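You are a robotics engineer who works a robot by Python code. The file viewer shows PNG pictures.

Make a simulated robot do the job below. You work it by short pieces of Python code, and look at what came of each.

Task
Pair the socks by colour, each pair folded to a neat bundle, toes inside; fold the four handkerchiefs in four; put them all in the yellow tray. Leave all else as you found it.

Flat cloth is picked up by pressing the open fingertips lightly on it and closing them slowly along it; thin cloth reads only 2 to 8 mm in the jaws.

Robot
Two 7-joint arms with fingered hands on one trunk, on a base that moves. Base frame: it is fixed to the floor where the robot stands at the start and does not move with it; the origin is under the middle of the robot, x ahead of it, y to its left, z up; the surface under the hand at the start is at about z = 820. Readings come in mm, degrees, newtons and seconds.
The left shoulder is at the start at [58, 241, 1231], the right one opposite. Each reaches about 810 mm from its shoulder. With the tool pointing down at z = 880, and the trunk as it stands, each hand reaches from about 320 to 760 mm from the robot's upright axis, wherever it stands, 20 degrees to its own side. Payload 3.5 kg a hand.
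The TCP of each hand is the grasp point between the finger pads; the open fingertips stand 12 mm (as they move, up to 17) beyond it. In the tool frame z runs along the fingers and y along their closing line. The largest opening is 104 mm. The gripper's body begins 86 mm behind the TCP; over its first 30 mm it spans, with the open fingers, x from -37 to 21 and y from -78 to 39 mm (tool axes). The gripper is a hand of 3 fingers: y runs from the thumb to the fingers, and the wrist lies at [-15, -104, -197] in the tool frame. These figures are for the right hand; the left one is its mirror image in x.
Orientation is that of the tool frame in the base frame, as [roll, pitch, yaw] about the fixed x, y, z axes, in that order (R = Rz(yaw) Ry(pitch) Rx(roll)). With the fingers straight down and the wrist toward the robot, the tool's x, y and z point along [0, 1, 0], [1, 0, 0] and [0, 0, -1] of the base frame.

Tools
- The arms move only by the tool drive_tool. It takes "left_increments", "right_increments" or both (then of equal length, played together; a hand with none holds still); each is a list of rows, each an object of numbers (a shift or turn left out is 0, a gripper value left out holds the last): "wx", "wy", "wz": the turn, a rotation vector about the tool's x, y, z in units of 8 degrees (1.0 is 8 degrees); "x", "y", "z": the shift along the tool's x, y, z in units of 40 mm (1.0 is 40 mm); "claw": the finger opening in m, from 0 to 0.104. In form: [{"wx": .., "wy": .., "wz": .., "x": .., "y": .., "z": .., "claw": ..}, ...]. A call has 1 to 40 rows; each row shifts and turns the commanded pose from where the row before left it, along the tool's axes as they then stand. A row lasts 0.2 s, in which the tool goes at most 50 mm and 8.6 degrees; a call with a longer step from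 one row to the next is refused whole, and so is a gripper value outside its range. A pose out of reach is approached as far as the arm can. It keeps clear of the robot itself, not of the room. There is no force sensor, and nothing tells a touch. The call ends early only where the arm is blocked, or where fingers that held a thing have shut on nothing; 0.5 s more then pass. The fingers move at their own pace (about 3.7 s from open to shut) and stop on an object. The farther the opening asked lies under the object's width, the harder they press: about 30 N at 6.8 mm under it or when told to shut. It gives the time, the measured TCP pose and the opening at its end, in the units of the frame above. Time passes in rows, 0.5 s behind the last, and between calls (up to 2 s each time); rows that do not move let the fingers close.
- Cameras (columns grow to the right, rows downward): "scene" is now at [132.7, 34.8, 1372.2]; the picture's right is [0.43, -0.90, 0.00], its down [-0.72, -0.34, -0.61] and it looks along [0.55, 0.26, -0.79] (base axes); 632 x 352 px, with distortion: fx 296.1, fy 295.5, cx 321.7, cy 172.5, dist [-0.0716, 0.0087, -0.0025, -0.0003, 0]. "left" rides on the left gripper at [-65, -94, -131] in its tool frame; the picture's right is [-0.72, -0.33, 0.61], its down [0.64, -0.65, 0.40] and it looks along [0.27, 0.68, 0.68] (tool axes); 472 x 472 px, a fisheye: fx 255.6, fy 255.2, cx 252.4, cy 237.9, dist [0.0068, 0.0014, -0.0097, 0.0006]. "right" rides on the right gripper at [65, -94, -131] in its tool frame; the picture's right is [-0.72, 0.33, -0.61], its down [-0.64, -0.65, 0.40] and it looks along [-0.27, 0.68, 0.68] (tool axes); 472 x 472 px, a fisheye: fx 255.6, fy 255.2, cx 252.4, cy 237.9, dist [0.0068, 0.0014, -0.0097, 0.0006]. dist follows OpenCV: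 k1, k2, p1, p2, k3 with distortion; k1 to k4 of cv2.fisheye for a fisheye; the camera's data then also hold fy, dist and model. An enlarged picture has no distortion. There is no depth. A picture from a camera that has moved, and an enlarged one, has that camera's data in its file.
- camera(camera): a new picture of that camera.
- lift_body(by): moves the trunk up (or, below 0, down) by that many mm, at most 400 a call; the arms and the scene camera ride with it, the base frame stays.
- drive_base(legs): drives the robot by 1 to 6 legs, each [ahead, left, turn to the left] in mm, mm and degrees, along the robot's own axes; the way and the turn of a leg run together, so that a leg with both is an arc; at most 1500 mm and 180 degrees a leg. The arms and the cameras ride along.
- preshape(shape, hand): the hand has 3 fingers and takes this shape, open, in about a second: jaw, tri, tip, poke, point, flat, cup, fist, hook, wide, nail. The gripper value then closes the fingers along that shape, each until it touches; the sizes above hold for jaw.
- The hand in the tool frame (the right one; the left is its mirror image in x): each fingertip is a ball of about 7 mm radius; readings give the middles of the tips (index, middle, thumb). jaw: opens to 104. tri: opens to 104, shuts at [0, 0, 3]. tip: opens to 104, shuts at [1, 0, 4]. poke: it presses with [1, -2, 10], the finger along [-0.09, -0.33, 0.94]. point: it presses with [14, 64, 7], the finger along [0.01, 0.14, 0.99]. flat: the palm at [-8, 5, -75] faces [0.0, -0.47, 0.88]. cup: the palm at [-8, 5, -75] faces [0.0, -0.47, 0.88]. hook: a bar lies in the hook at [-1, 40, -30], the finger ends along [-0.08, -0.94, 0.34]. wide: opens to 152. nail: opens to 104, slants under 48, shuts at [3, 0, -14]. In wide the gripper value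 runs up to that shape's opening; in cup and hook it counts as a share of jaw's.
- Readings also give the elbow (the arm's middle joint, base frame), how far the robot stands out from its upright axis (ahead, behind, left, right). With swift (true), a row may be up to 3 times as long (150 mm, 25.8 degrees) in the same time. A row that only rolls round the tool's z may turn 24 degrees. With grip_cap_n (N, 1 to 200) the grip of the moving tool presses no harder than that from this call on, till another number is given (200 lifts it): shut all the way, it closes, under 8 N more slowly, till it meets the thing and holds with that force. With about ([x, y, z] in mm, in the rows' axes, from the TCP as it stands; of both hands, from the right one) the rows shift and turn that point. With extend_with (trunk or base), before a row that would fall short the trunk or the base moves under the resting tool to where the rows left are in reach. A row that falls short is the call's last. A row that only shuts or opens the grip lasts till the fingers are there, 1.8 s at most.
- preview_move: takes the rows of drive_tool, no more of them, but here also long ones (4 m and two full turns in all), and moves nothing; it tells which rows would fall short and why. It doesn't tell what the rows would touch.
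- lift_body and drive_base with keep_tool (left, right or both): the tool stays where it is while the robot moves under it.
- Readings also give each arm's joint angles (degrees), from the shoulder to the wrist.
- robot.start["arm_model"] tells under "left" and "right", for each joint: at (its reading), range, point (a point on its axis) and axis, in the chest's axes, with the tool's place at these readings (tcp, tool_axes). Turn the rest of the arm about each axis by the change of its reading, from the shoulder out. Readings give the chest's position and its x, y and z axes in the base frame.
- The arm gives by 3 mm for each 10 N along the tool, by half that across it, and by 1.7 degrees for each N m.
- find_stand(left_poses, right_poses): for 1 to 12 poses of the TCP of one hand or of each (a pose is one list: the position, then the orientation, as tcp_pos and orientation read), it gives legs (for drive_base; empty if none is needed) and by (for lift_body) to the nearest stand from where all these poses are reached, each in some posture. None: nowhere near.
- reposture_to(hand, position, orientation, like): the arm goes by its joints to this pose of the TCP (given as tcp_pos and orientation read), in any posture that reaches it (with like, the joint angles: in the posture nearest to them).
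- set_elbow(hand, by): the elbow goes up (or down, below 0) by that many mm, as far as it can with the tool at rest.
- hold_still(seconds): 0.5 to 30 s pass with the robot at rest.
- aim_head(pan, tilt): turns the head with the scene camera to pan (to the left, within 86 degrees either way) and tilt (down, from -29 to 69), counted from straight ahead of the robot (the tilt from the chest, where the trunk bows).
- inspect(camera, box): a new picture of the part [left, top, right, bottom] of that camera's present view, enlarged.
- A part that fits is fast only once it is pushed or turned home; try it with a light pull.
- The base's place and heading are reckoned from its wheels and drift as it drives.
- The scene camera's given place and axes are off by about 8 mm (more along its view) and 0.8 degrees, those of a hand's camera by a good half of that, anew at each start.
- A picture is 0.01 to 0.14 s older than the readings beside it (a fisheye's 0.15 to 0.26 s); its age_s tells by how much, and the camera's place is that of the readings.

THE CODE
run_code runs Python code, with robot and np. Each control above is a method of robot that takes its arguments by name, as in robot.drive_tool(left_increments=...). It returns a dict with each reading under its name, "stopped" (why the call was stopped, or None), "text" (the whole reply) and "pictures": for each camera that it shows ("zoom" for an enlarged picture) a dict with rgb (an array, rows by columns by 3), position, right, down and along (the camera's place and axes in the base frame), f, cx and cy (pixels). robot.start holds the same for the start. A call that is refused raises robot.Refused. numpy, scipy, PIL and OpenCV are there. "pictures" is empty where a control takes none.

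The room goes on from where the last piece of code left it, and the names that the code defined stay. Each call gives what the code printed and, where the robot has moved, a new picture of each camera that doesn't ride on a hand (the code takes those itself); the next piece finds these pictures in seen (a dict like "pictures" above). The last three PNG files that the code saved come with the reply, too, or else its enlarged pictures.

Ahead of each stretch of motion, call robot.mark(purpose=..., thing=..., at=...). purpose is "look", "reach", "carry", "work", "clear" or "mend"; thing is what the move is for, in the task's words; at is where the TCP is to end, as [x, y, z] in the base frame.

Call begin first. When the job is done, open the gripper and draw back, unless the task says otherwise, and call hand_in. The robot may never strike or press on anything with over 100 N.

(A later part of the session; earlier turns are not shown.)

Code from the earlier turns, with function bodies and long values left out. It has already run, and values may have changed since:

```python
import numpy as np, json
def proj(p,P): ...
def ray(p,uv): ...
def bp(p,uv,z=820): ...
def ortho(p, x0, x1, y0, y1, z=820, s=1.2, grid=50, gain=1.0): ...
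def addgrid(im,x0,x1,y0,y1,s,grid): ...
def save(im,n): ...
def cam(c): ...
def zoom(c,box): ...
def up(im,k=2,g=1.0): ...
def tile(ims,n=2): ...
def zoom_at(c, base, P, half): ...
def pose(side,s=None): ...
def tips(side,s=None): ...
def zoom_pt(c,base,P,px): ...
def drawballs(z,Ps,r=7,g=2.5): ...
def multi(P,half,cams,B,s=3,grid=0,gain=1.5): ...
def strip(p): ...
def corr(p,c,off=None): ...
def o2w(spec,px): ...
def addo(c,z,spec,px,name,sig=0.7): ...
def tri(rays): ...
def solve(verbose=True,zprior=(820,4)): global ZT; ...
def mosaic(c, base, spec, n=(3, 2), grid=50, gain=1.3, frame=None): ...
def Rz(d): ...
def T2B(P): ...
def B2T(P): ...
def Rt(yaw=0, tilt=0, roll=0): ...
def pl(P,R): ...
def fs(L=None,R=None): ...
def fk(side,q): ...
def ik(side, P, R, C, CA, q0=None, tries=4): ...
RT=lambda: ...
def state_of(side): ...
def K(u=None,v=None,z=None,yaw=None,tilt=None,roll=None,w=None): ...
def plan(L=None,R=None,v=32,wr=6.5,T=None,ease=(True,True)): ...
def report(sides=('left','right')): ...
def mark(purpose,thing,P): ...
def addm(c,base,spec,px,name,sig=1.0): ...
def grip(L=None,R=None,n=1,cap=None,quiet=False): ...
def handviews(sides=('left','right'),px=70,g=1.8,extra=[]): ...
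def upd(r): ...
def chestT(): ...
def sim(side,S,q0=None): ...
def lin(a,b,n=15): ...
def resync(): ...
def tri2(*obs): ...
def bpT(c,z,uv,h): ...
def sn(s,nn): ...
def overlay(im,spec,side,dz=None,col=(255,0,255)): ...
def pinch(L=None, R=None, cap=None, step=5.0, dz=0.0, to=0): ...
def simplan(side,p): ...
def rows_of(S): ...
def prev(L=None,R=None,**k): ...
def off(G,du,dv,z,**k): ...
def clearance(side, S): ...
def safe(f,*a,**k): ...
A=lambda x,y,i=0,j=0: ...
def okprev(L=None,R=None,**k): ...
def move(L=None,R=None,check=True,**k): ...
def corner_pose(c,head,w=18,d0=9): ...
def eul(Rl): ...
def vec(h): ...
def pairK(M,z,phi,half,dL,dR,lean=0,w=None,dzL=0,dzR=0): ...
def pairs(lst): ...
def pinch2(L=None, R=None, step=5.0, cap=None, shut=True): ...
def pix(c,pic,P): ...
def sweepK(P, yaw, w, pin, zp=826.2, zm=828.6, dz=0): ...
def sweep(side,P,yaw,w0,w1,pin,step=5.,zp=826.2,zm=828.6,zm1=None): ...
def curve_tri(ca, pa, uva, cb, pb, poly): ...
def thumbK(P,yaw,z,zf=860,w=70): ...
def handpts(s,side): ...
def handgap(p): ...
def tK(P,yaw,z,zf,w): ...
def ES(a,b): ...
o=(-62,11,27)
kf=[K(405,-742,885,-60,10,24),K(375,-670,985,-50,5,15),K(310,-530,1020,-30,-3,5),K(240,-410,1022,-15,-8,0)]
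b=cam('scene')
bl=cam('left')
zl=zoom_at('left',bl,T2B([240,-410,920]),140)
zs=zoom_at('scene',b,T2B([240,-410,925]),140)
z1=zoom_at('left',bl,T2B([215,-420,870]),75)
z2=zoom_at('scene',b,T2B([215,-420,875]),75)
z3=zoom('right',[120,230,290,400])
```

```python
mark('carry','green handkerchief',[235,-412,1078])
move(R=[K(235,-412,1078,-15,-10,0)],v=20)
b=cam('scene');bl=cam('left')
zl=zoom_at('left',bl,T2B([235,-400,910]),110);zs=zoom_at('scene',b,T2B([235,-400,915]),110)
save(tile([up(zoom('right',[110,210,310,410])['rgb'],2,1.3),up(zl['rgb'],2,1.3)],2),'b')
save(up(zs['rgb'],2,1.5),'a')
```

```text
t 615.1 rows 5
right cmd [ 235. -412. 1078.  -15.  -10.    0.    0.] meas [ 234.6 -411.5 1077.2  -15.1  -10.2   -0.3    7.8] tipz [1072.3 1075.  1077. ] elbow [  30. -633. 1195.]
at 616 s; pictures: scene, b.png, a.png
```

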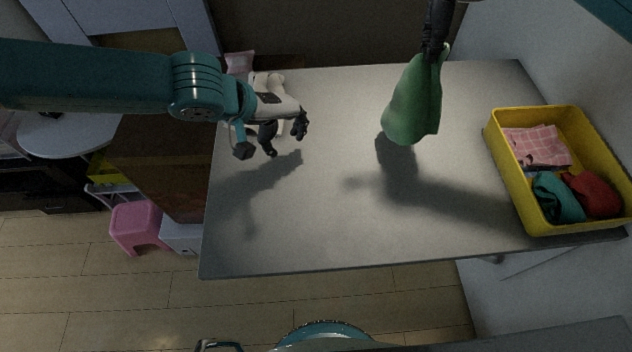

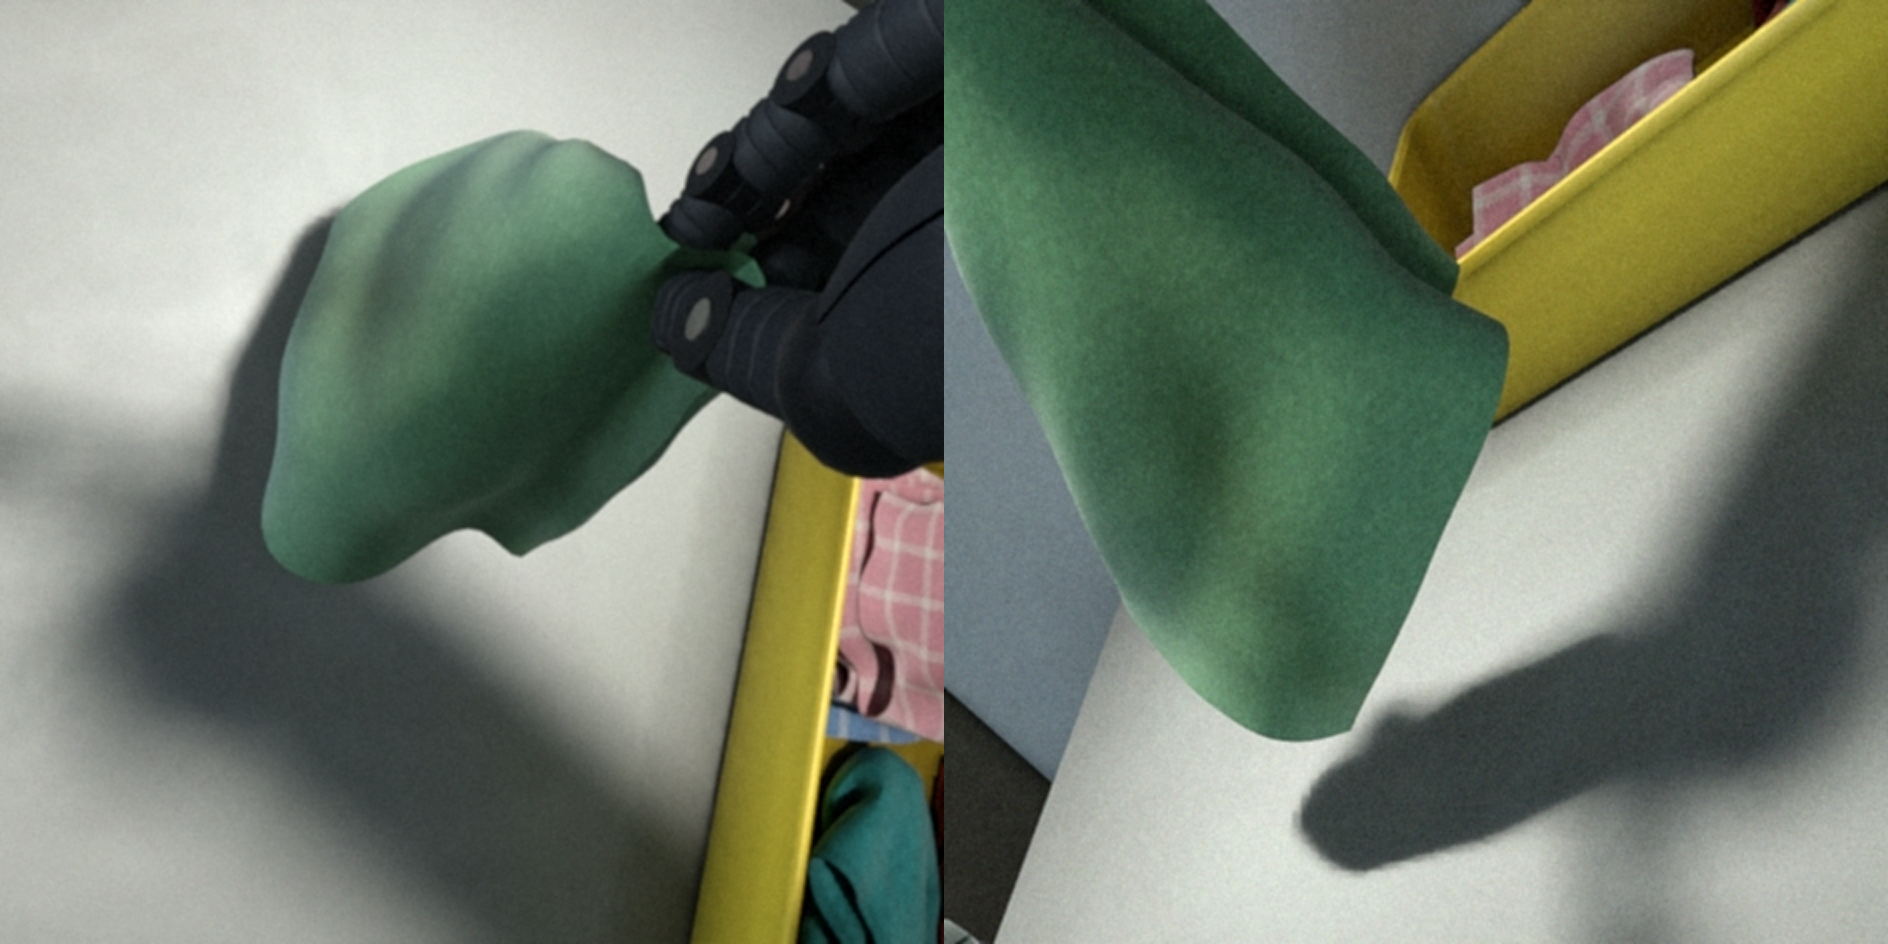

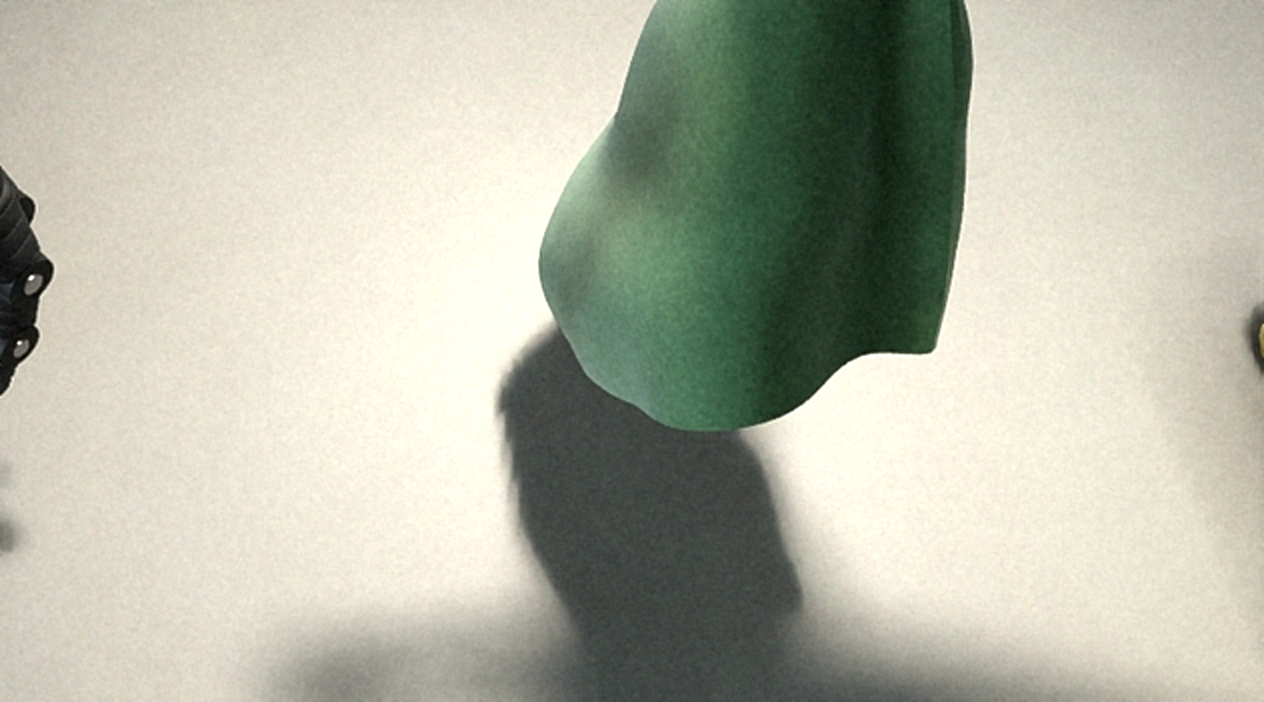

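```python
q=corr(zl,'left');d=ray(q,((1352-944)/2,730/2))[0];o=q['position']
oT=B2T(o);dT=B2T(o+d)-oT
print(oT,dT)
for vv in(-370,-380,-390,-400,-410): print((oT+dT*(vv-oT[1])/dT[1]).round(1))
for r in(75,-75): print(r,Rt(0,0,r).round(2).tolist())
```

```text
[ 102.76 -142.21 1049.44] [ 0.45 -0.72 -0.53]
[ 245.9 -370.   881.3]
[ 252.2 -380.   874. ]
[ 258.5 -390.   866.6]
[ 264.7 -400.   859.2]
[ 271.  -410.   851.8]
75 [[0.0, 1.0, 0.0], [0.26, 0.0, 0.97], [0.97, 0.0, -0.26]]
-75 [[0.0, 1.0, 0.0], [0.26, 0.0, -0.97], [-0.97, 0.0, -0.26]]
at 616 s; pictures: none, as the robot has not moved
```

```python
kL=[K(212,-230,912,-25,0,-40,36),K(212,-285,900,0,0,-75,36)]
kR=[K(235,-412,1082,18,-6,0),K(235,-412,1088,50,0,0)]
prev(L=kL,R=kR,v=20,wr=7);print(handgap(plan(L=kL,R=kR)))
prev(L=kL+[K(215,-385,895,0,0,-78)],R=kR+[K()],v=20,wr=7)
```

```text
15 rows ['every row is in reach']
right max err 0.5 elbow v min -677.0 end [ -14. -677. 1184.] q [ 78.  52. -56. 105.  85. -75.  -1.]
[186. 186. 186. 187. 188. 191. 194. 196. 198. 200. 202. 205. 206. 203. 200. 199. 198.]
21 rows ['every row is in reach']
right max err 0.5 elbow v min -677.0 end [ -14. -677. 1184.] q [ 78.  52. -56. 105.  85. -75.  -1.]
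at 616 s; pictures: scene
```

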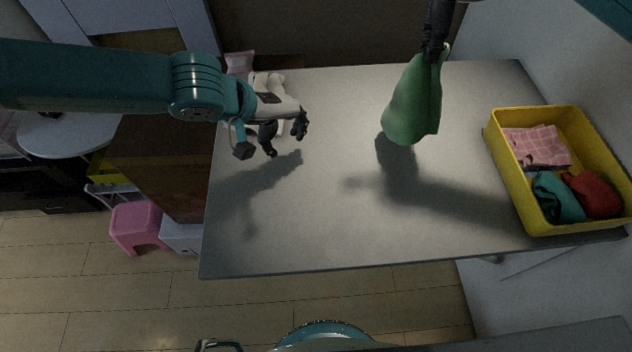

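```python
mark('reach','green handkerchief',[215,-380,895])
move(L=kL,R=kR,v=20,wr=7)
b=cam('scene');bl=cam('left');br=cam('right')
zl=zoom_at('left',bl,T2B([222,-390,905]),70);zs=zoom_at('scene',b,T2B([222,-400,915]),100)
save(tile([up(bl['rgb'],2,1.3),up(zl['rgb'],2,1.3)],2),'b')
save(up(zs['rgb'],2,1.5),'a')
```

```text
t 619.3 rows 15
left cmd [ 212. -285.  900.    0.    0.  -75.   36.] meas [ 212.8 -284.8  899.8   -0.4    0.2  -75.1   36.8] tipz [904.6 887.5 899.5] elbow [-70. 121. 979.]
right cmd [ 235. -412. 1088.   50.    0.    0.    0.] meas [ 234.8 -411.3 1087.5   50.    -0.    -0.1    7.8] tipz [1084.3 1086.1 1087.2] elbow [ -13. -677. 1184.]
at 619 s; pictures: scene, b.png, a.png
```

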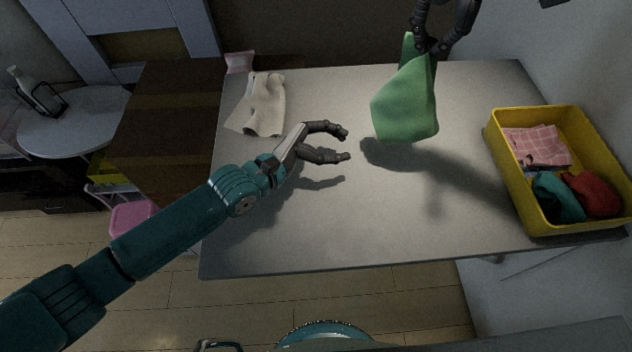

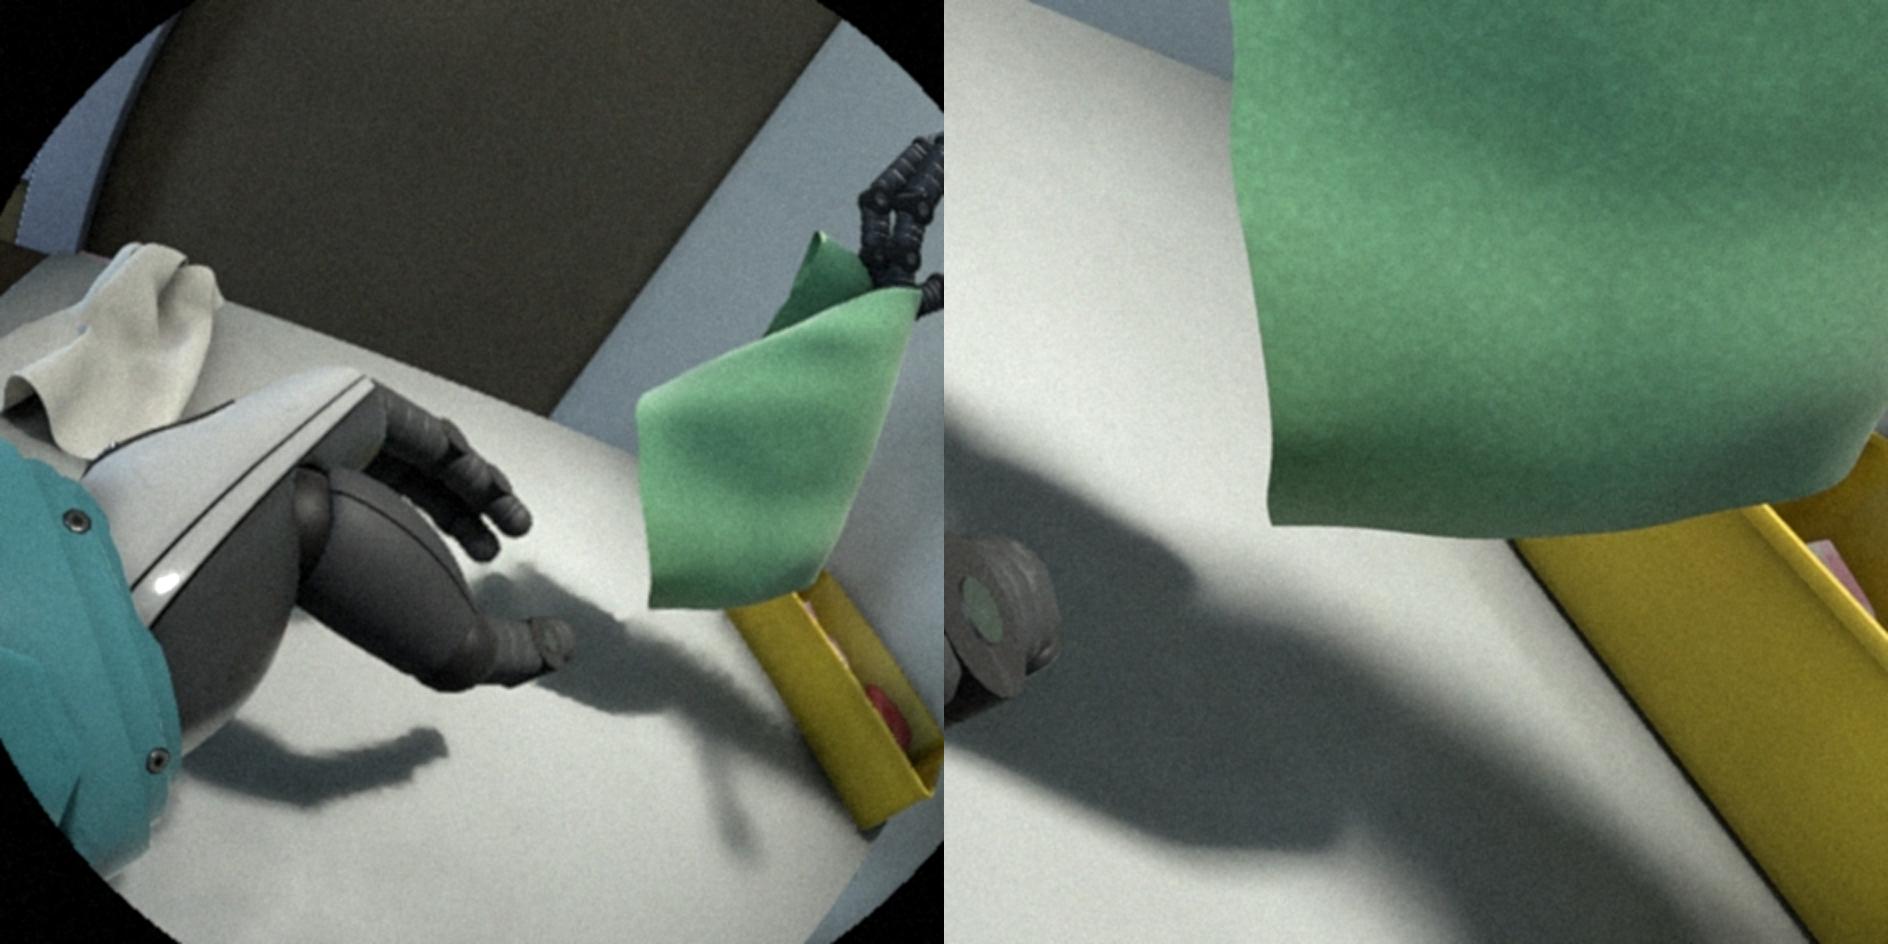

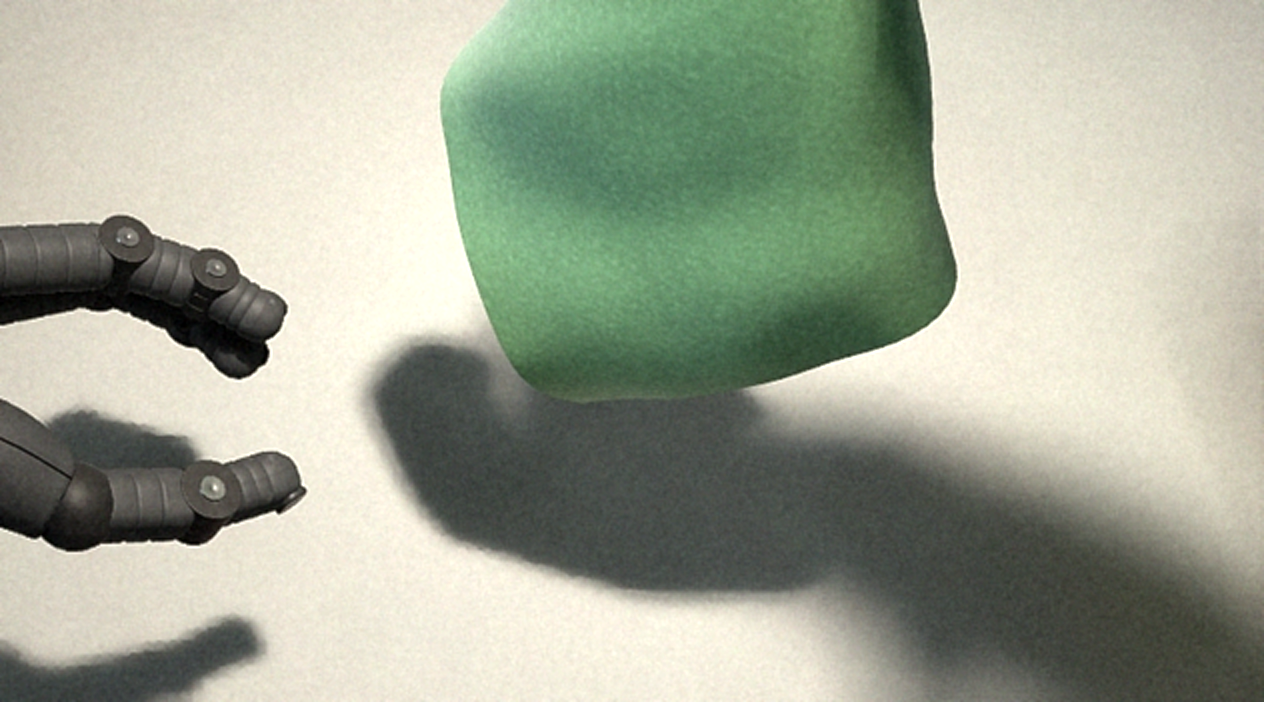

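```python
q=corr(zl,'left');d2=ray(q,((1272-944)/2,524/2))[0];o2=B2T(q['position']);d2=B2T(q['position']+d2)-o2
# earlier ray carried along with the right hand
Ra=Rz(65);c0=np.array([234.6,-411.5,1077.2]);c1=np.array([234.8,-411.3,1087.5])
o1=c1+Ra@(oT-c0);d1=Ra@dT
P=tri([(o1,d1),(o2,d2)]);print('tip by two rays',P.round(1),np.linalg.norm(np.cross(P-o1,d1)).round(1))
polyS=np.array([(442,110),(450,170),(462,235),(485,300),(505,350),(525,380),(545,395),(580,402)])/2
for p in[(1272,524),(1270,480),(1272,430),(1262,330),(1245,240),(1232,150)]:
    print('left edge',p,curve_tri('left',zl,((p[0]-944)/2,p[1]/2),'scene',zs,polyS))
polyS=np.array([(545,395),(580,402),(640,399),(700,394),(760,383),(830,361),(900,342),(945,310)])/2
for p in[(1330,527),(1400,532),(1480,538),(1600,532),(1750,507)]:
    print('right edge',p,curve_tri('left',zl,((p[0]-944)/2,p[1]/2),'scene',zs,polyS))
```

```text
tip by two rays [ 215.2 -382.1  884.3] 0.9
left edge (1272, 524) (array([ 213.2, -376.5,  888.3]), np.float64(0.2))
left edge (1270, 480) (array([ 211.3, -361.4,  900.2]), np.float64(0.0))
left edge (1272, 430) (array([ 213.8, -355.2,  908.4]), np.float64(0.1))
left edge (1262, 330) (array([ 223. , -349.1,  919.1]), np.float64(0.1))
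left edge (1245, 240) (array([ 233.3, -345.1,  927.1]), np.float64(0.0))
left edge (1232, 150) (array([ 244.1, -342.2,  935.3]), np.float64(0.1))
right edge (1330, 527) (array([ 209.8, -384.5,  892.8]), np.float64(0.0))
right edge (1400, 532) (array([ 206.3, -395.8,  897.3]), np.float64(0.0))
right edge (1480, 538) (array([ 199.7, -401.3,  906. ]), np.float64(0.3))
right edge (1600, 532) (array([ 186.1, -392.2,  925.2]), np.float64(0.0))
right edge (1750, 507) (array([ 166.5, -353.7,  953.4]), np.float64(0.0))
at 619 s; pictures: none, as the robot has not moved
```

```python
mark('reach','green handkerchief',[209,-377,904])
move(L=[K(209,-335,901,0,0,-86),K(209,-377,904,0,0,-87)],v=[18,13])
bl=cam('left');z1=zoom_at('left',bl,T2B([210,-378,900]),45)
pinch(L=0,cap=12,step=6)
z2=zoom_at('left',bl,T2B([210,-378,900]),45);b=cam('scene')
print(B2T(tips('left')).round(1))
save(tile([up(z1['rgb'],2,1.3),up(z2['rgb'],2,1.3)],2),'b')
save(up(zoom_at('scene',b,T2B([215,-380,910]),70)['rgb'],2,1.5),'a')
```

```text
t 621.5 rows 8
left cmd [ 209. -377.  904.    0.    0.  -87.   36.] meas [ 208.5 -376.1  903.4   -0.2   -0.   -86.8   36.8] tipz [909.2 891.6 903.7] elbow [-65.  34. 965.]
t 625.5
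left cmd [ 209. -377.  904.    0.    0.  -87.    0.] meas [ 208.8 -376.1  903.8   -0.2   -0.   -86.8    4.8] tipz [909.3 892.6 903.9] elbow [-65.  34. 966.]
[[ 216.8 -379.1  909.3]
 [ 214.2 -378.1  892.6]
 [ 204.6 -376.5  903.9]]
at 626 s; pictures: scene, b.png, a.png
```

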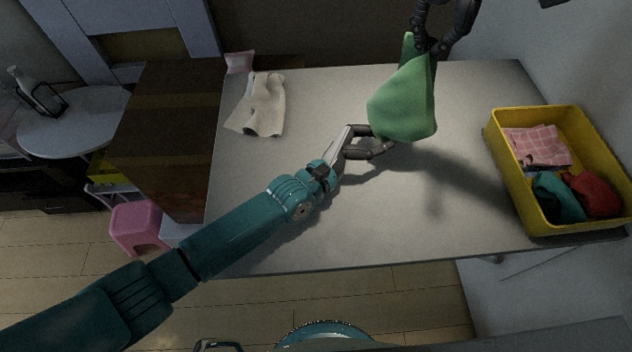

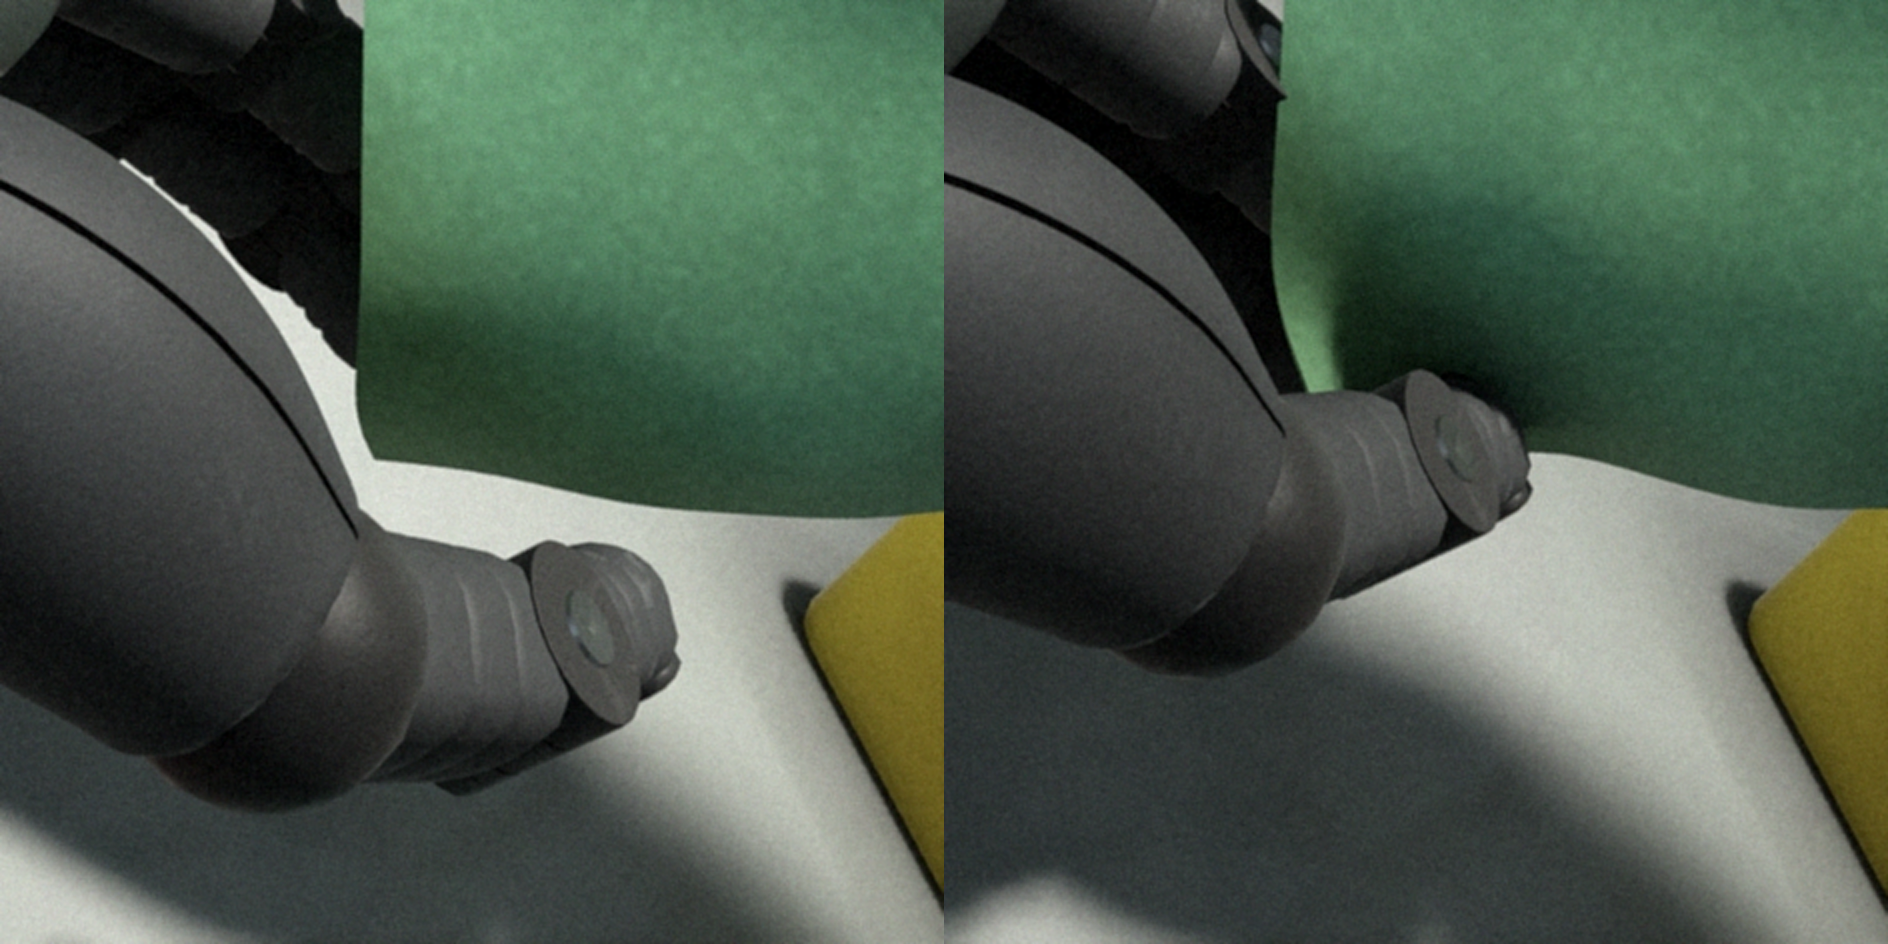

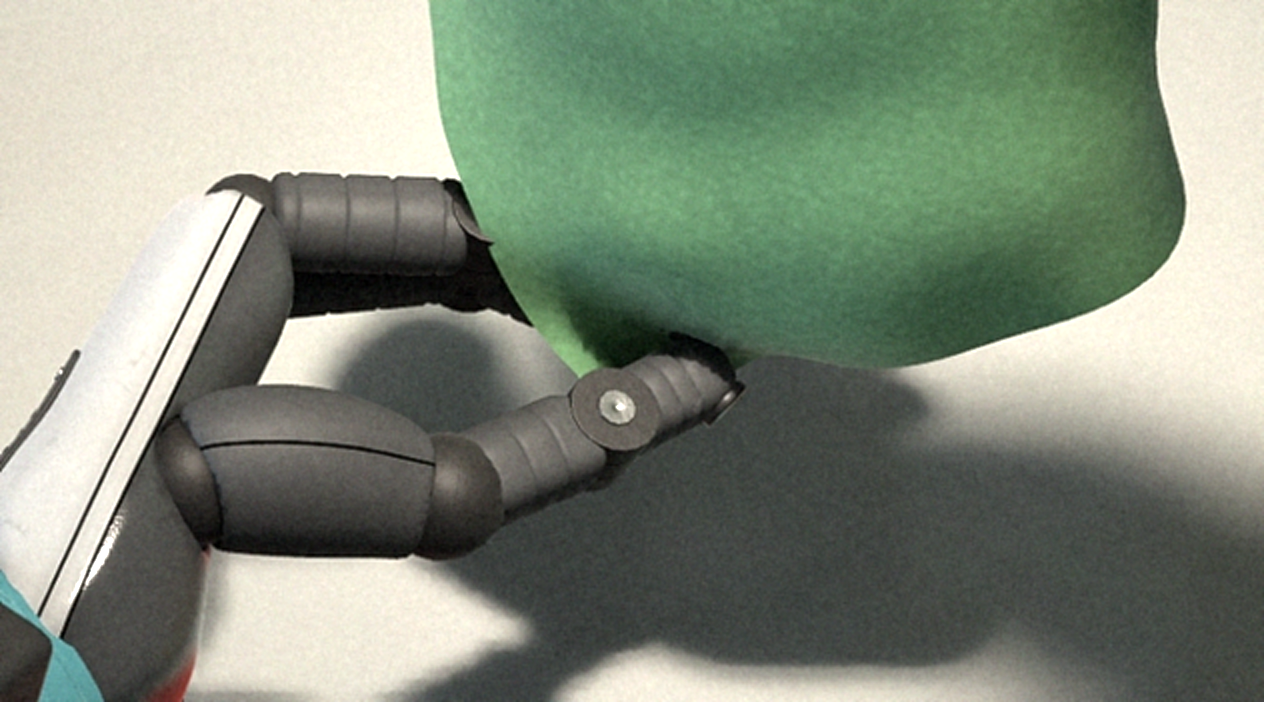

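```python
kL=[K(207,-325,945,0,0,-78),K(205,-275,1020,0,-3,-62),K(205,-262,1112,0,-6,-45)]
kR=[K(234,-435,1085,35,0,5),K(232,-448,1062,15,0,18),K(228,-420,1020,0,0,32)]
print([np.linalg.norm(np.array(a[:3])-np.array(c[:3])).round() for a,c in zip(kL,kR)])
prev(L=kL,R=kR,v=24,wr=7);print(handgap(plan(L=kL,R=kR)))
```

```text
[np.float64(180.0), np.float64(180.0), np.float64(184.0)]
12 rows ['every row is in reach']
right max err 0.5 elbow v min -719.0 end [ -88. -719. 1154.] q [ 58.  66. -55. 118.  66. -50.  61.]
[159. 155. 151. 150. 149. 149. 150. 150. 146. 144. 148. 154.]
at 626 s; pictures: scene
```

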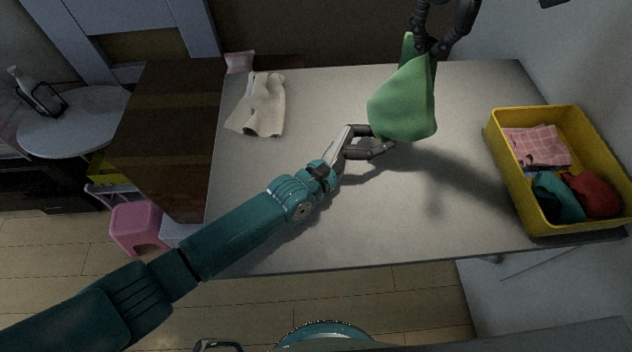

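```python
mark('carry','green handkerchief',[205,-262,1112])
move(L=kL,R=kR,v=24,wr=7)
b=cam('scene');bl=cam('left');br=cam('right')
save(tile([up(bl['rgb'],2,1.3),up(br['rgb'],2,1.3)],2),'b')
```

```text
t 629.0 rows 12
left cmd [ 205. -262. 1112.    0.   -6.  -45.    0.] meas [ 204.8 -260.9 1111.8   -0.2   -6.1  -45.     4.2] tipz [1115.  1101.6 1112. ] elbow [  43.  102. 1084.]
right cmd [ 228. -420. 1020.    0.    0.   32.    0.] meas [ 227.2 -419.1 1018.9    0.    -0.2   31.8    7. ] tipz [1019.8 1011.5 1018.4] elbow [ -88. -718. 1151.]
at 630 s; pictures: scene, b.png
```

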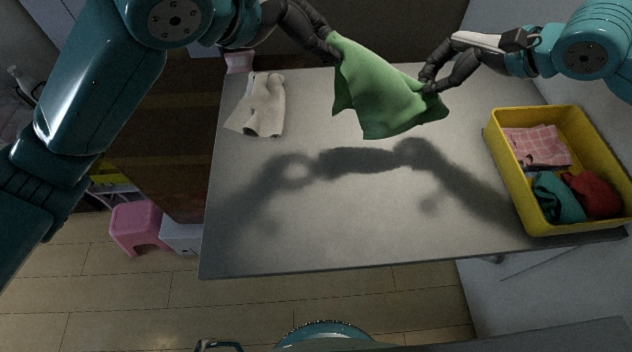

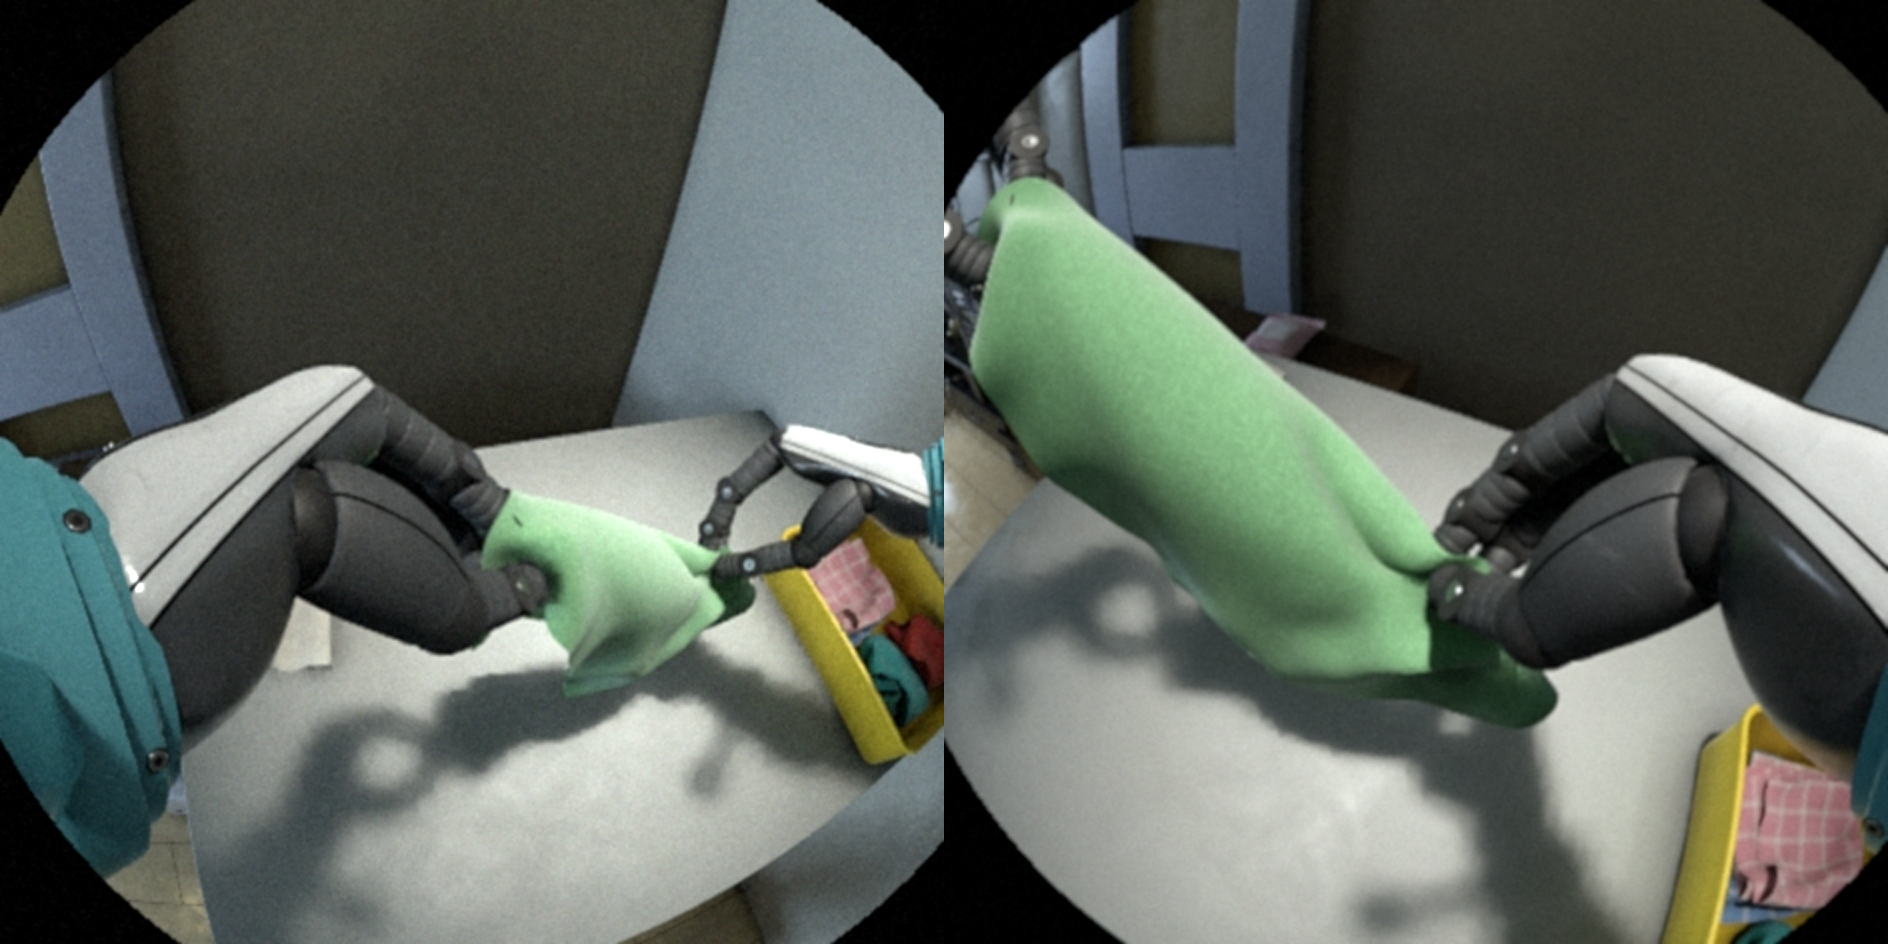

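```python
mark('clear','green handkerchief',[215,-420,960])
pinch2(R=(0,34),step=9)
mark('reach','green handkerchief',[200,-390,905])
move(R=[K(220,-440,985,0,0,48),K(200,-405,910,0,0,78)],v=22,wr=7)
b=cam('scene');bl=cam('left');br=cam('right')
save(tile([up(bl['rgb'],2,1.3),up(br['rgb'],2,1.3)],2),'b')
zs=zoom_at('scene',b,T2B([205,-280,920]),130)
save(up(zs['rgb'],2,1.4),'a')
```

```text
t 632.4
right cmd [ 228. -420. 1020.    0.    0.   32.   34.] meas [ 227.3 -419.3 1019.1   -0.    -0.1   31.8   31.2] tipz [1018.9 1010.1 1016.7] elbow [ -88. -718. 1152.]
t 634.9 rows 8
right cmd [ 200. -405.  910.    0.    0.   78.   34.] meas [ 199.5 -404.3  908.9   -0.    -0.    78.    31.2] tipz [914.  897.5 908.1] elbow [-163. -667. 1022.]
at 638 s; pictures: scene, b.png, a.png
```

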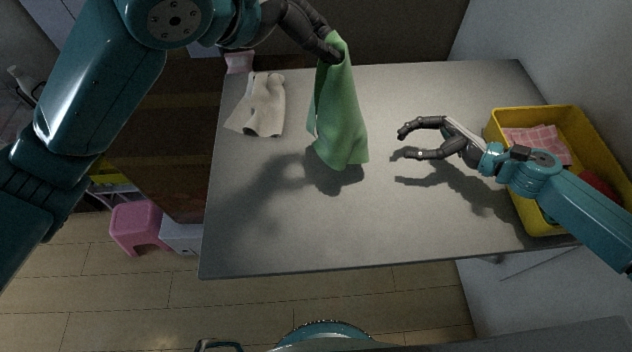

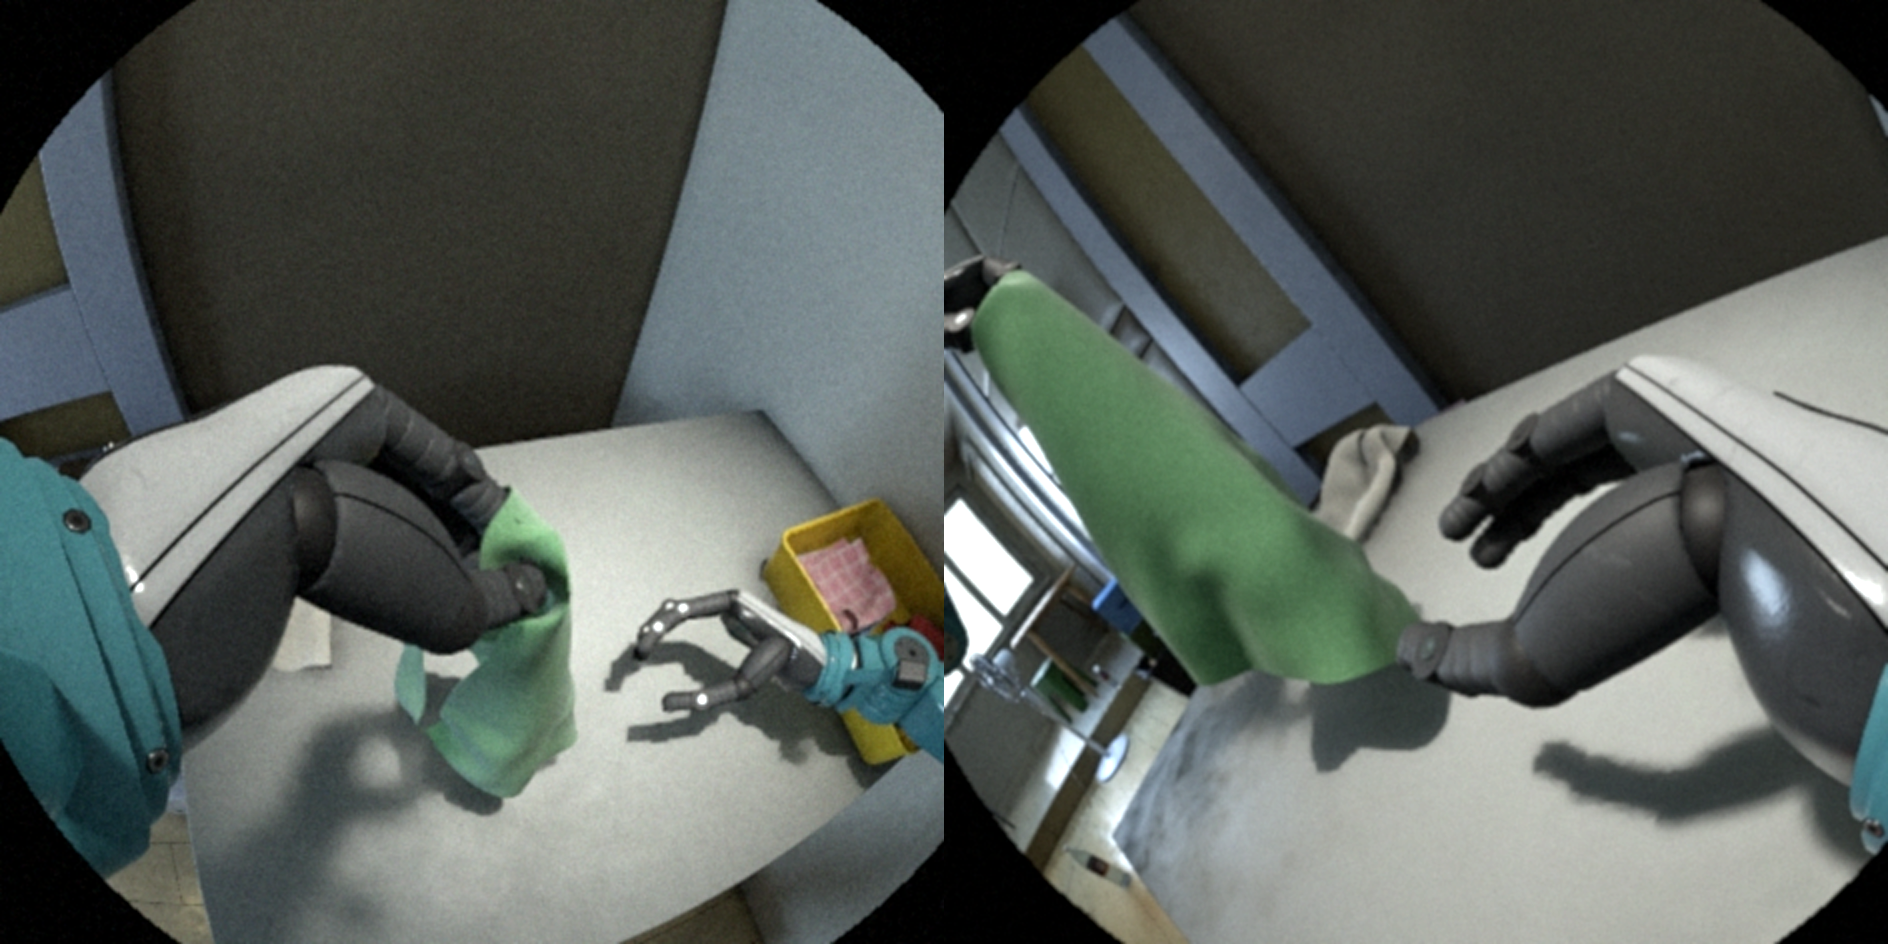

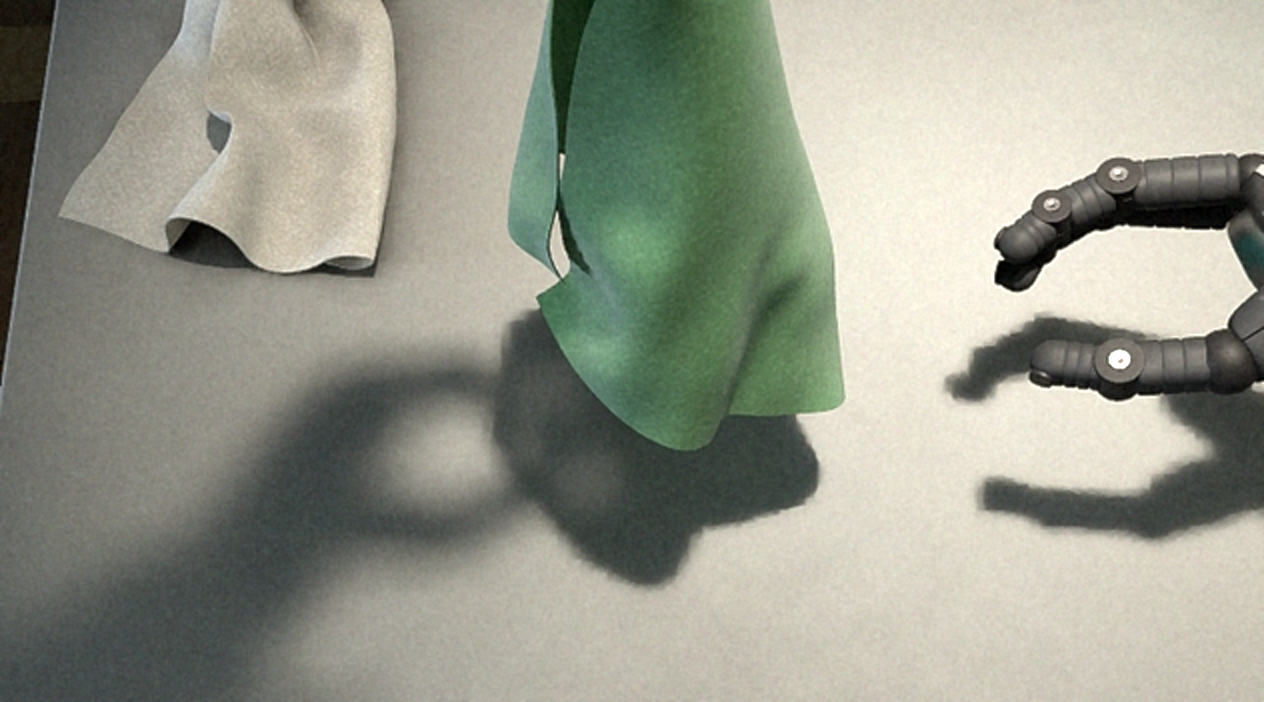

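```python
zl=zoom('left',[180,305,280,405]);zs2=zoom_at('scene',b,T2B([205,-230,890]),60)
save(up(zl['rgb'],2,1.2),'b');save(up(zs2['rgb'],2,1.5),'a')
```

```text
at 638 s; pictures: b.png, a.png
```

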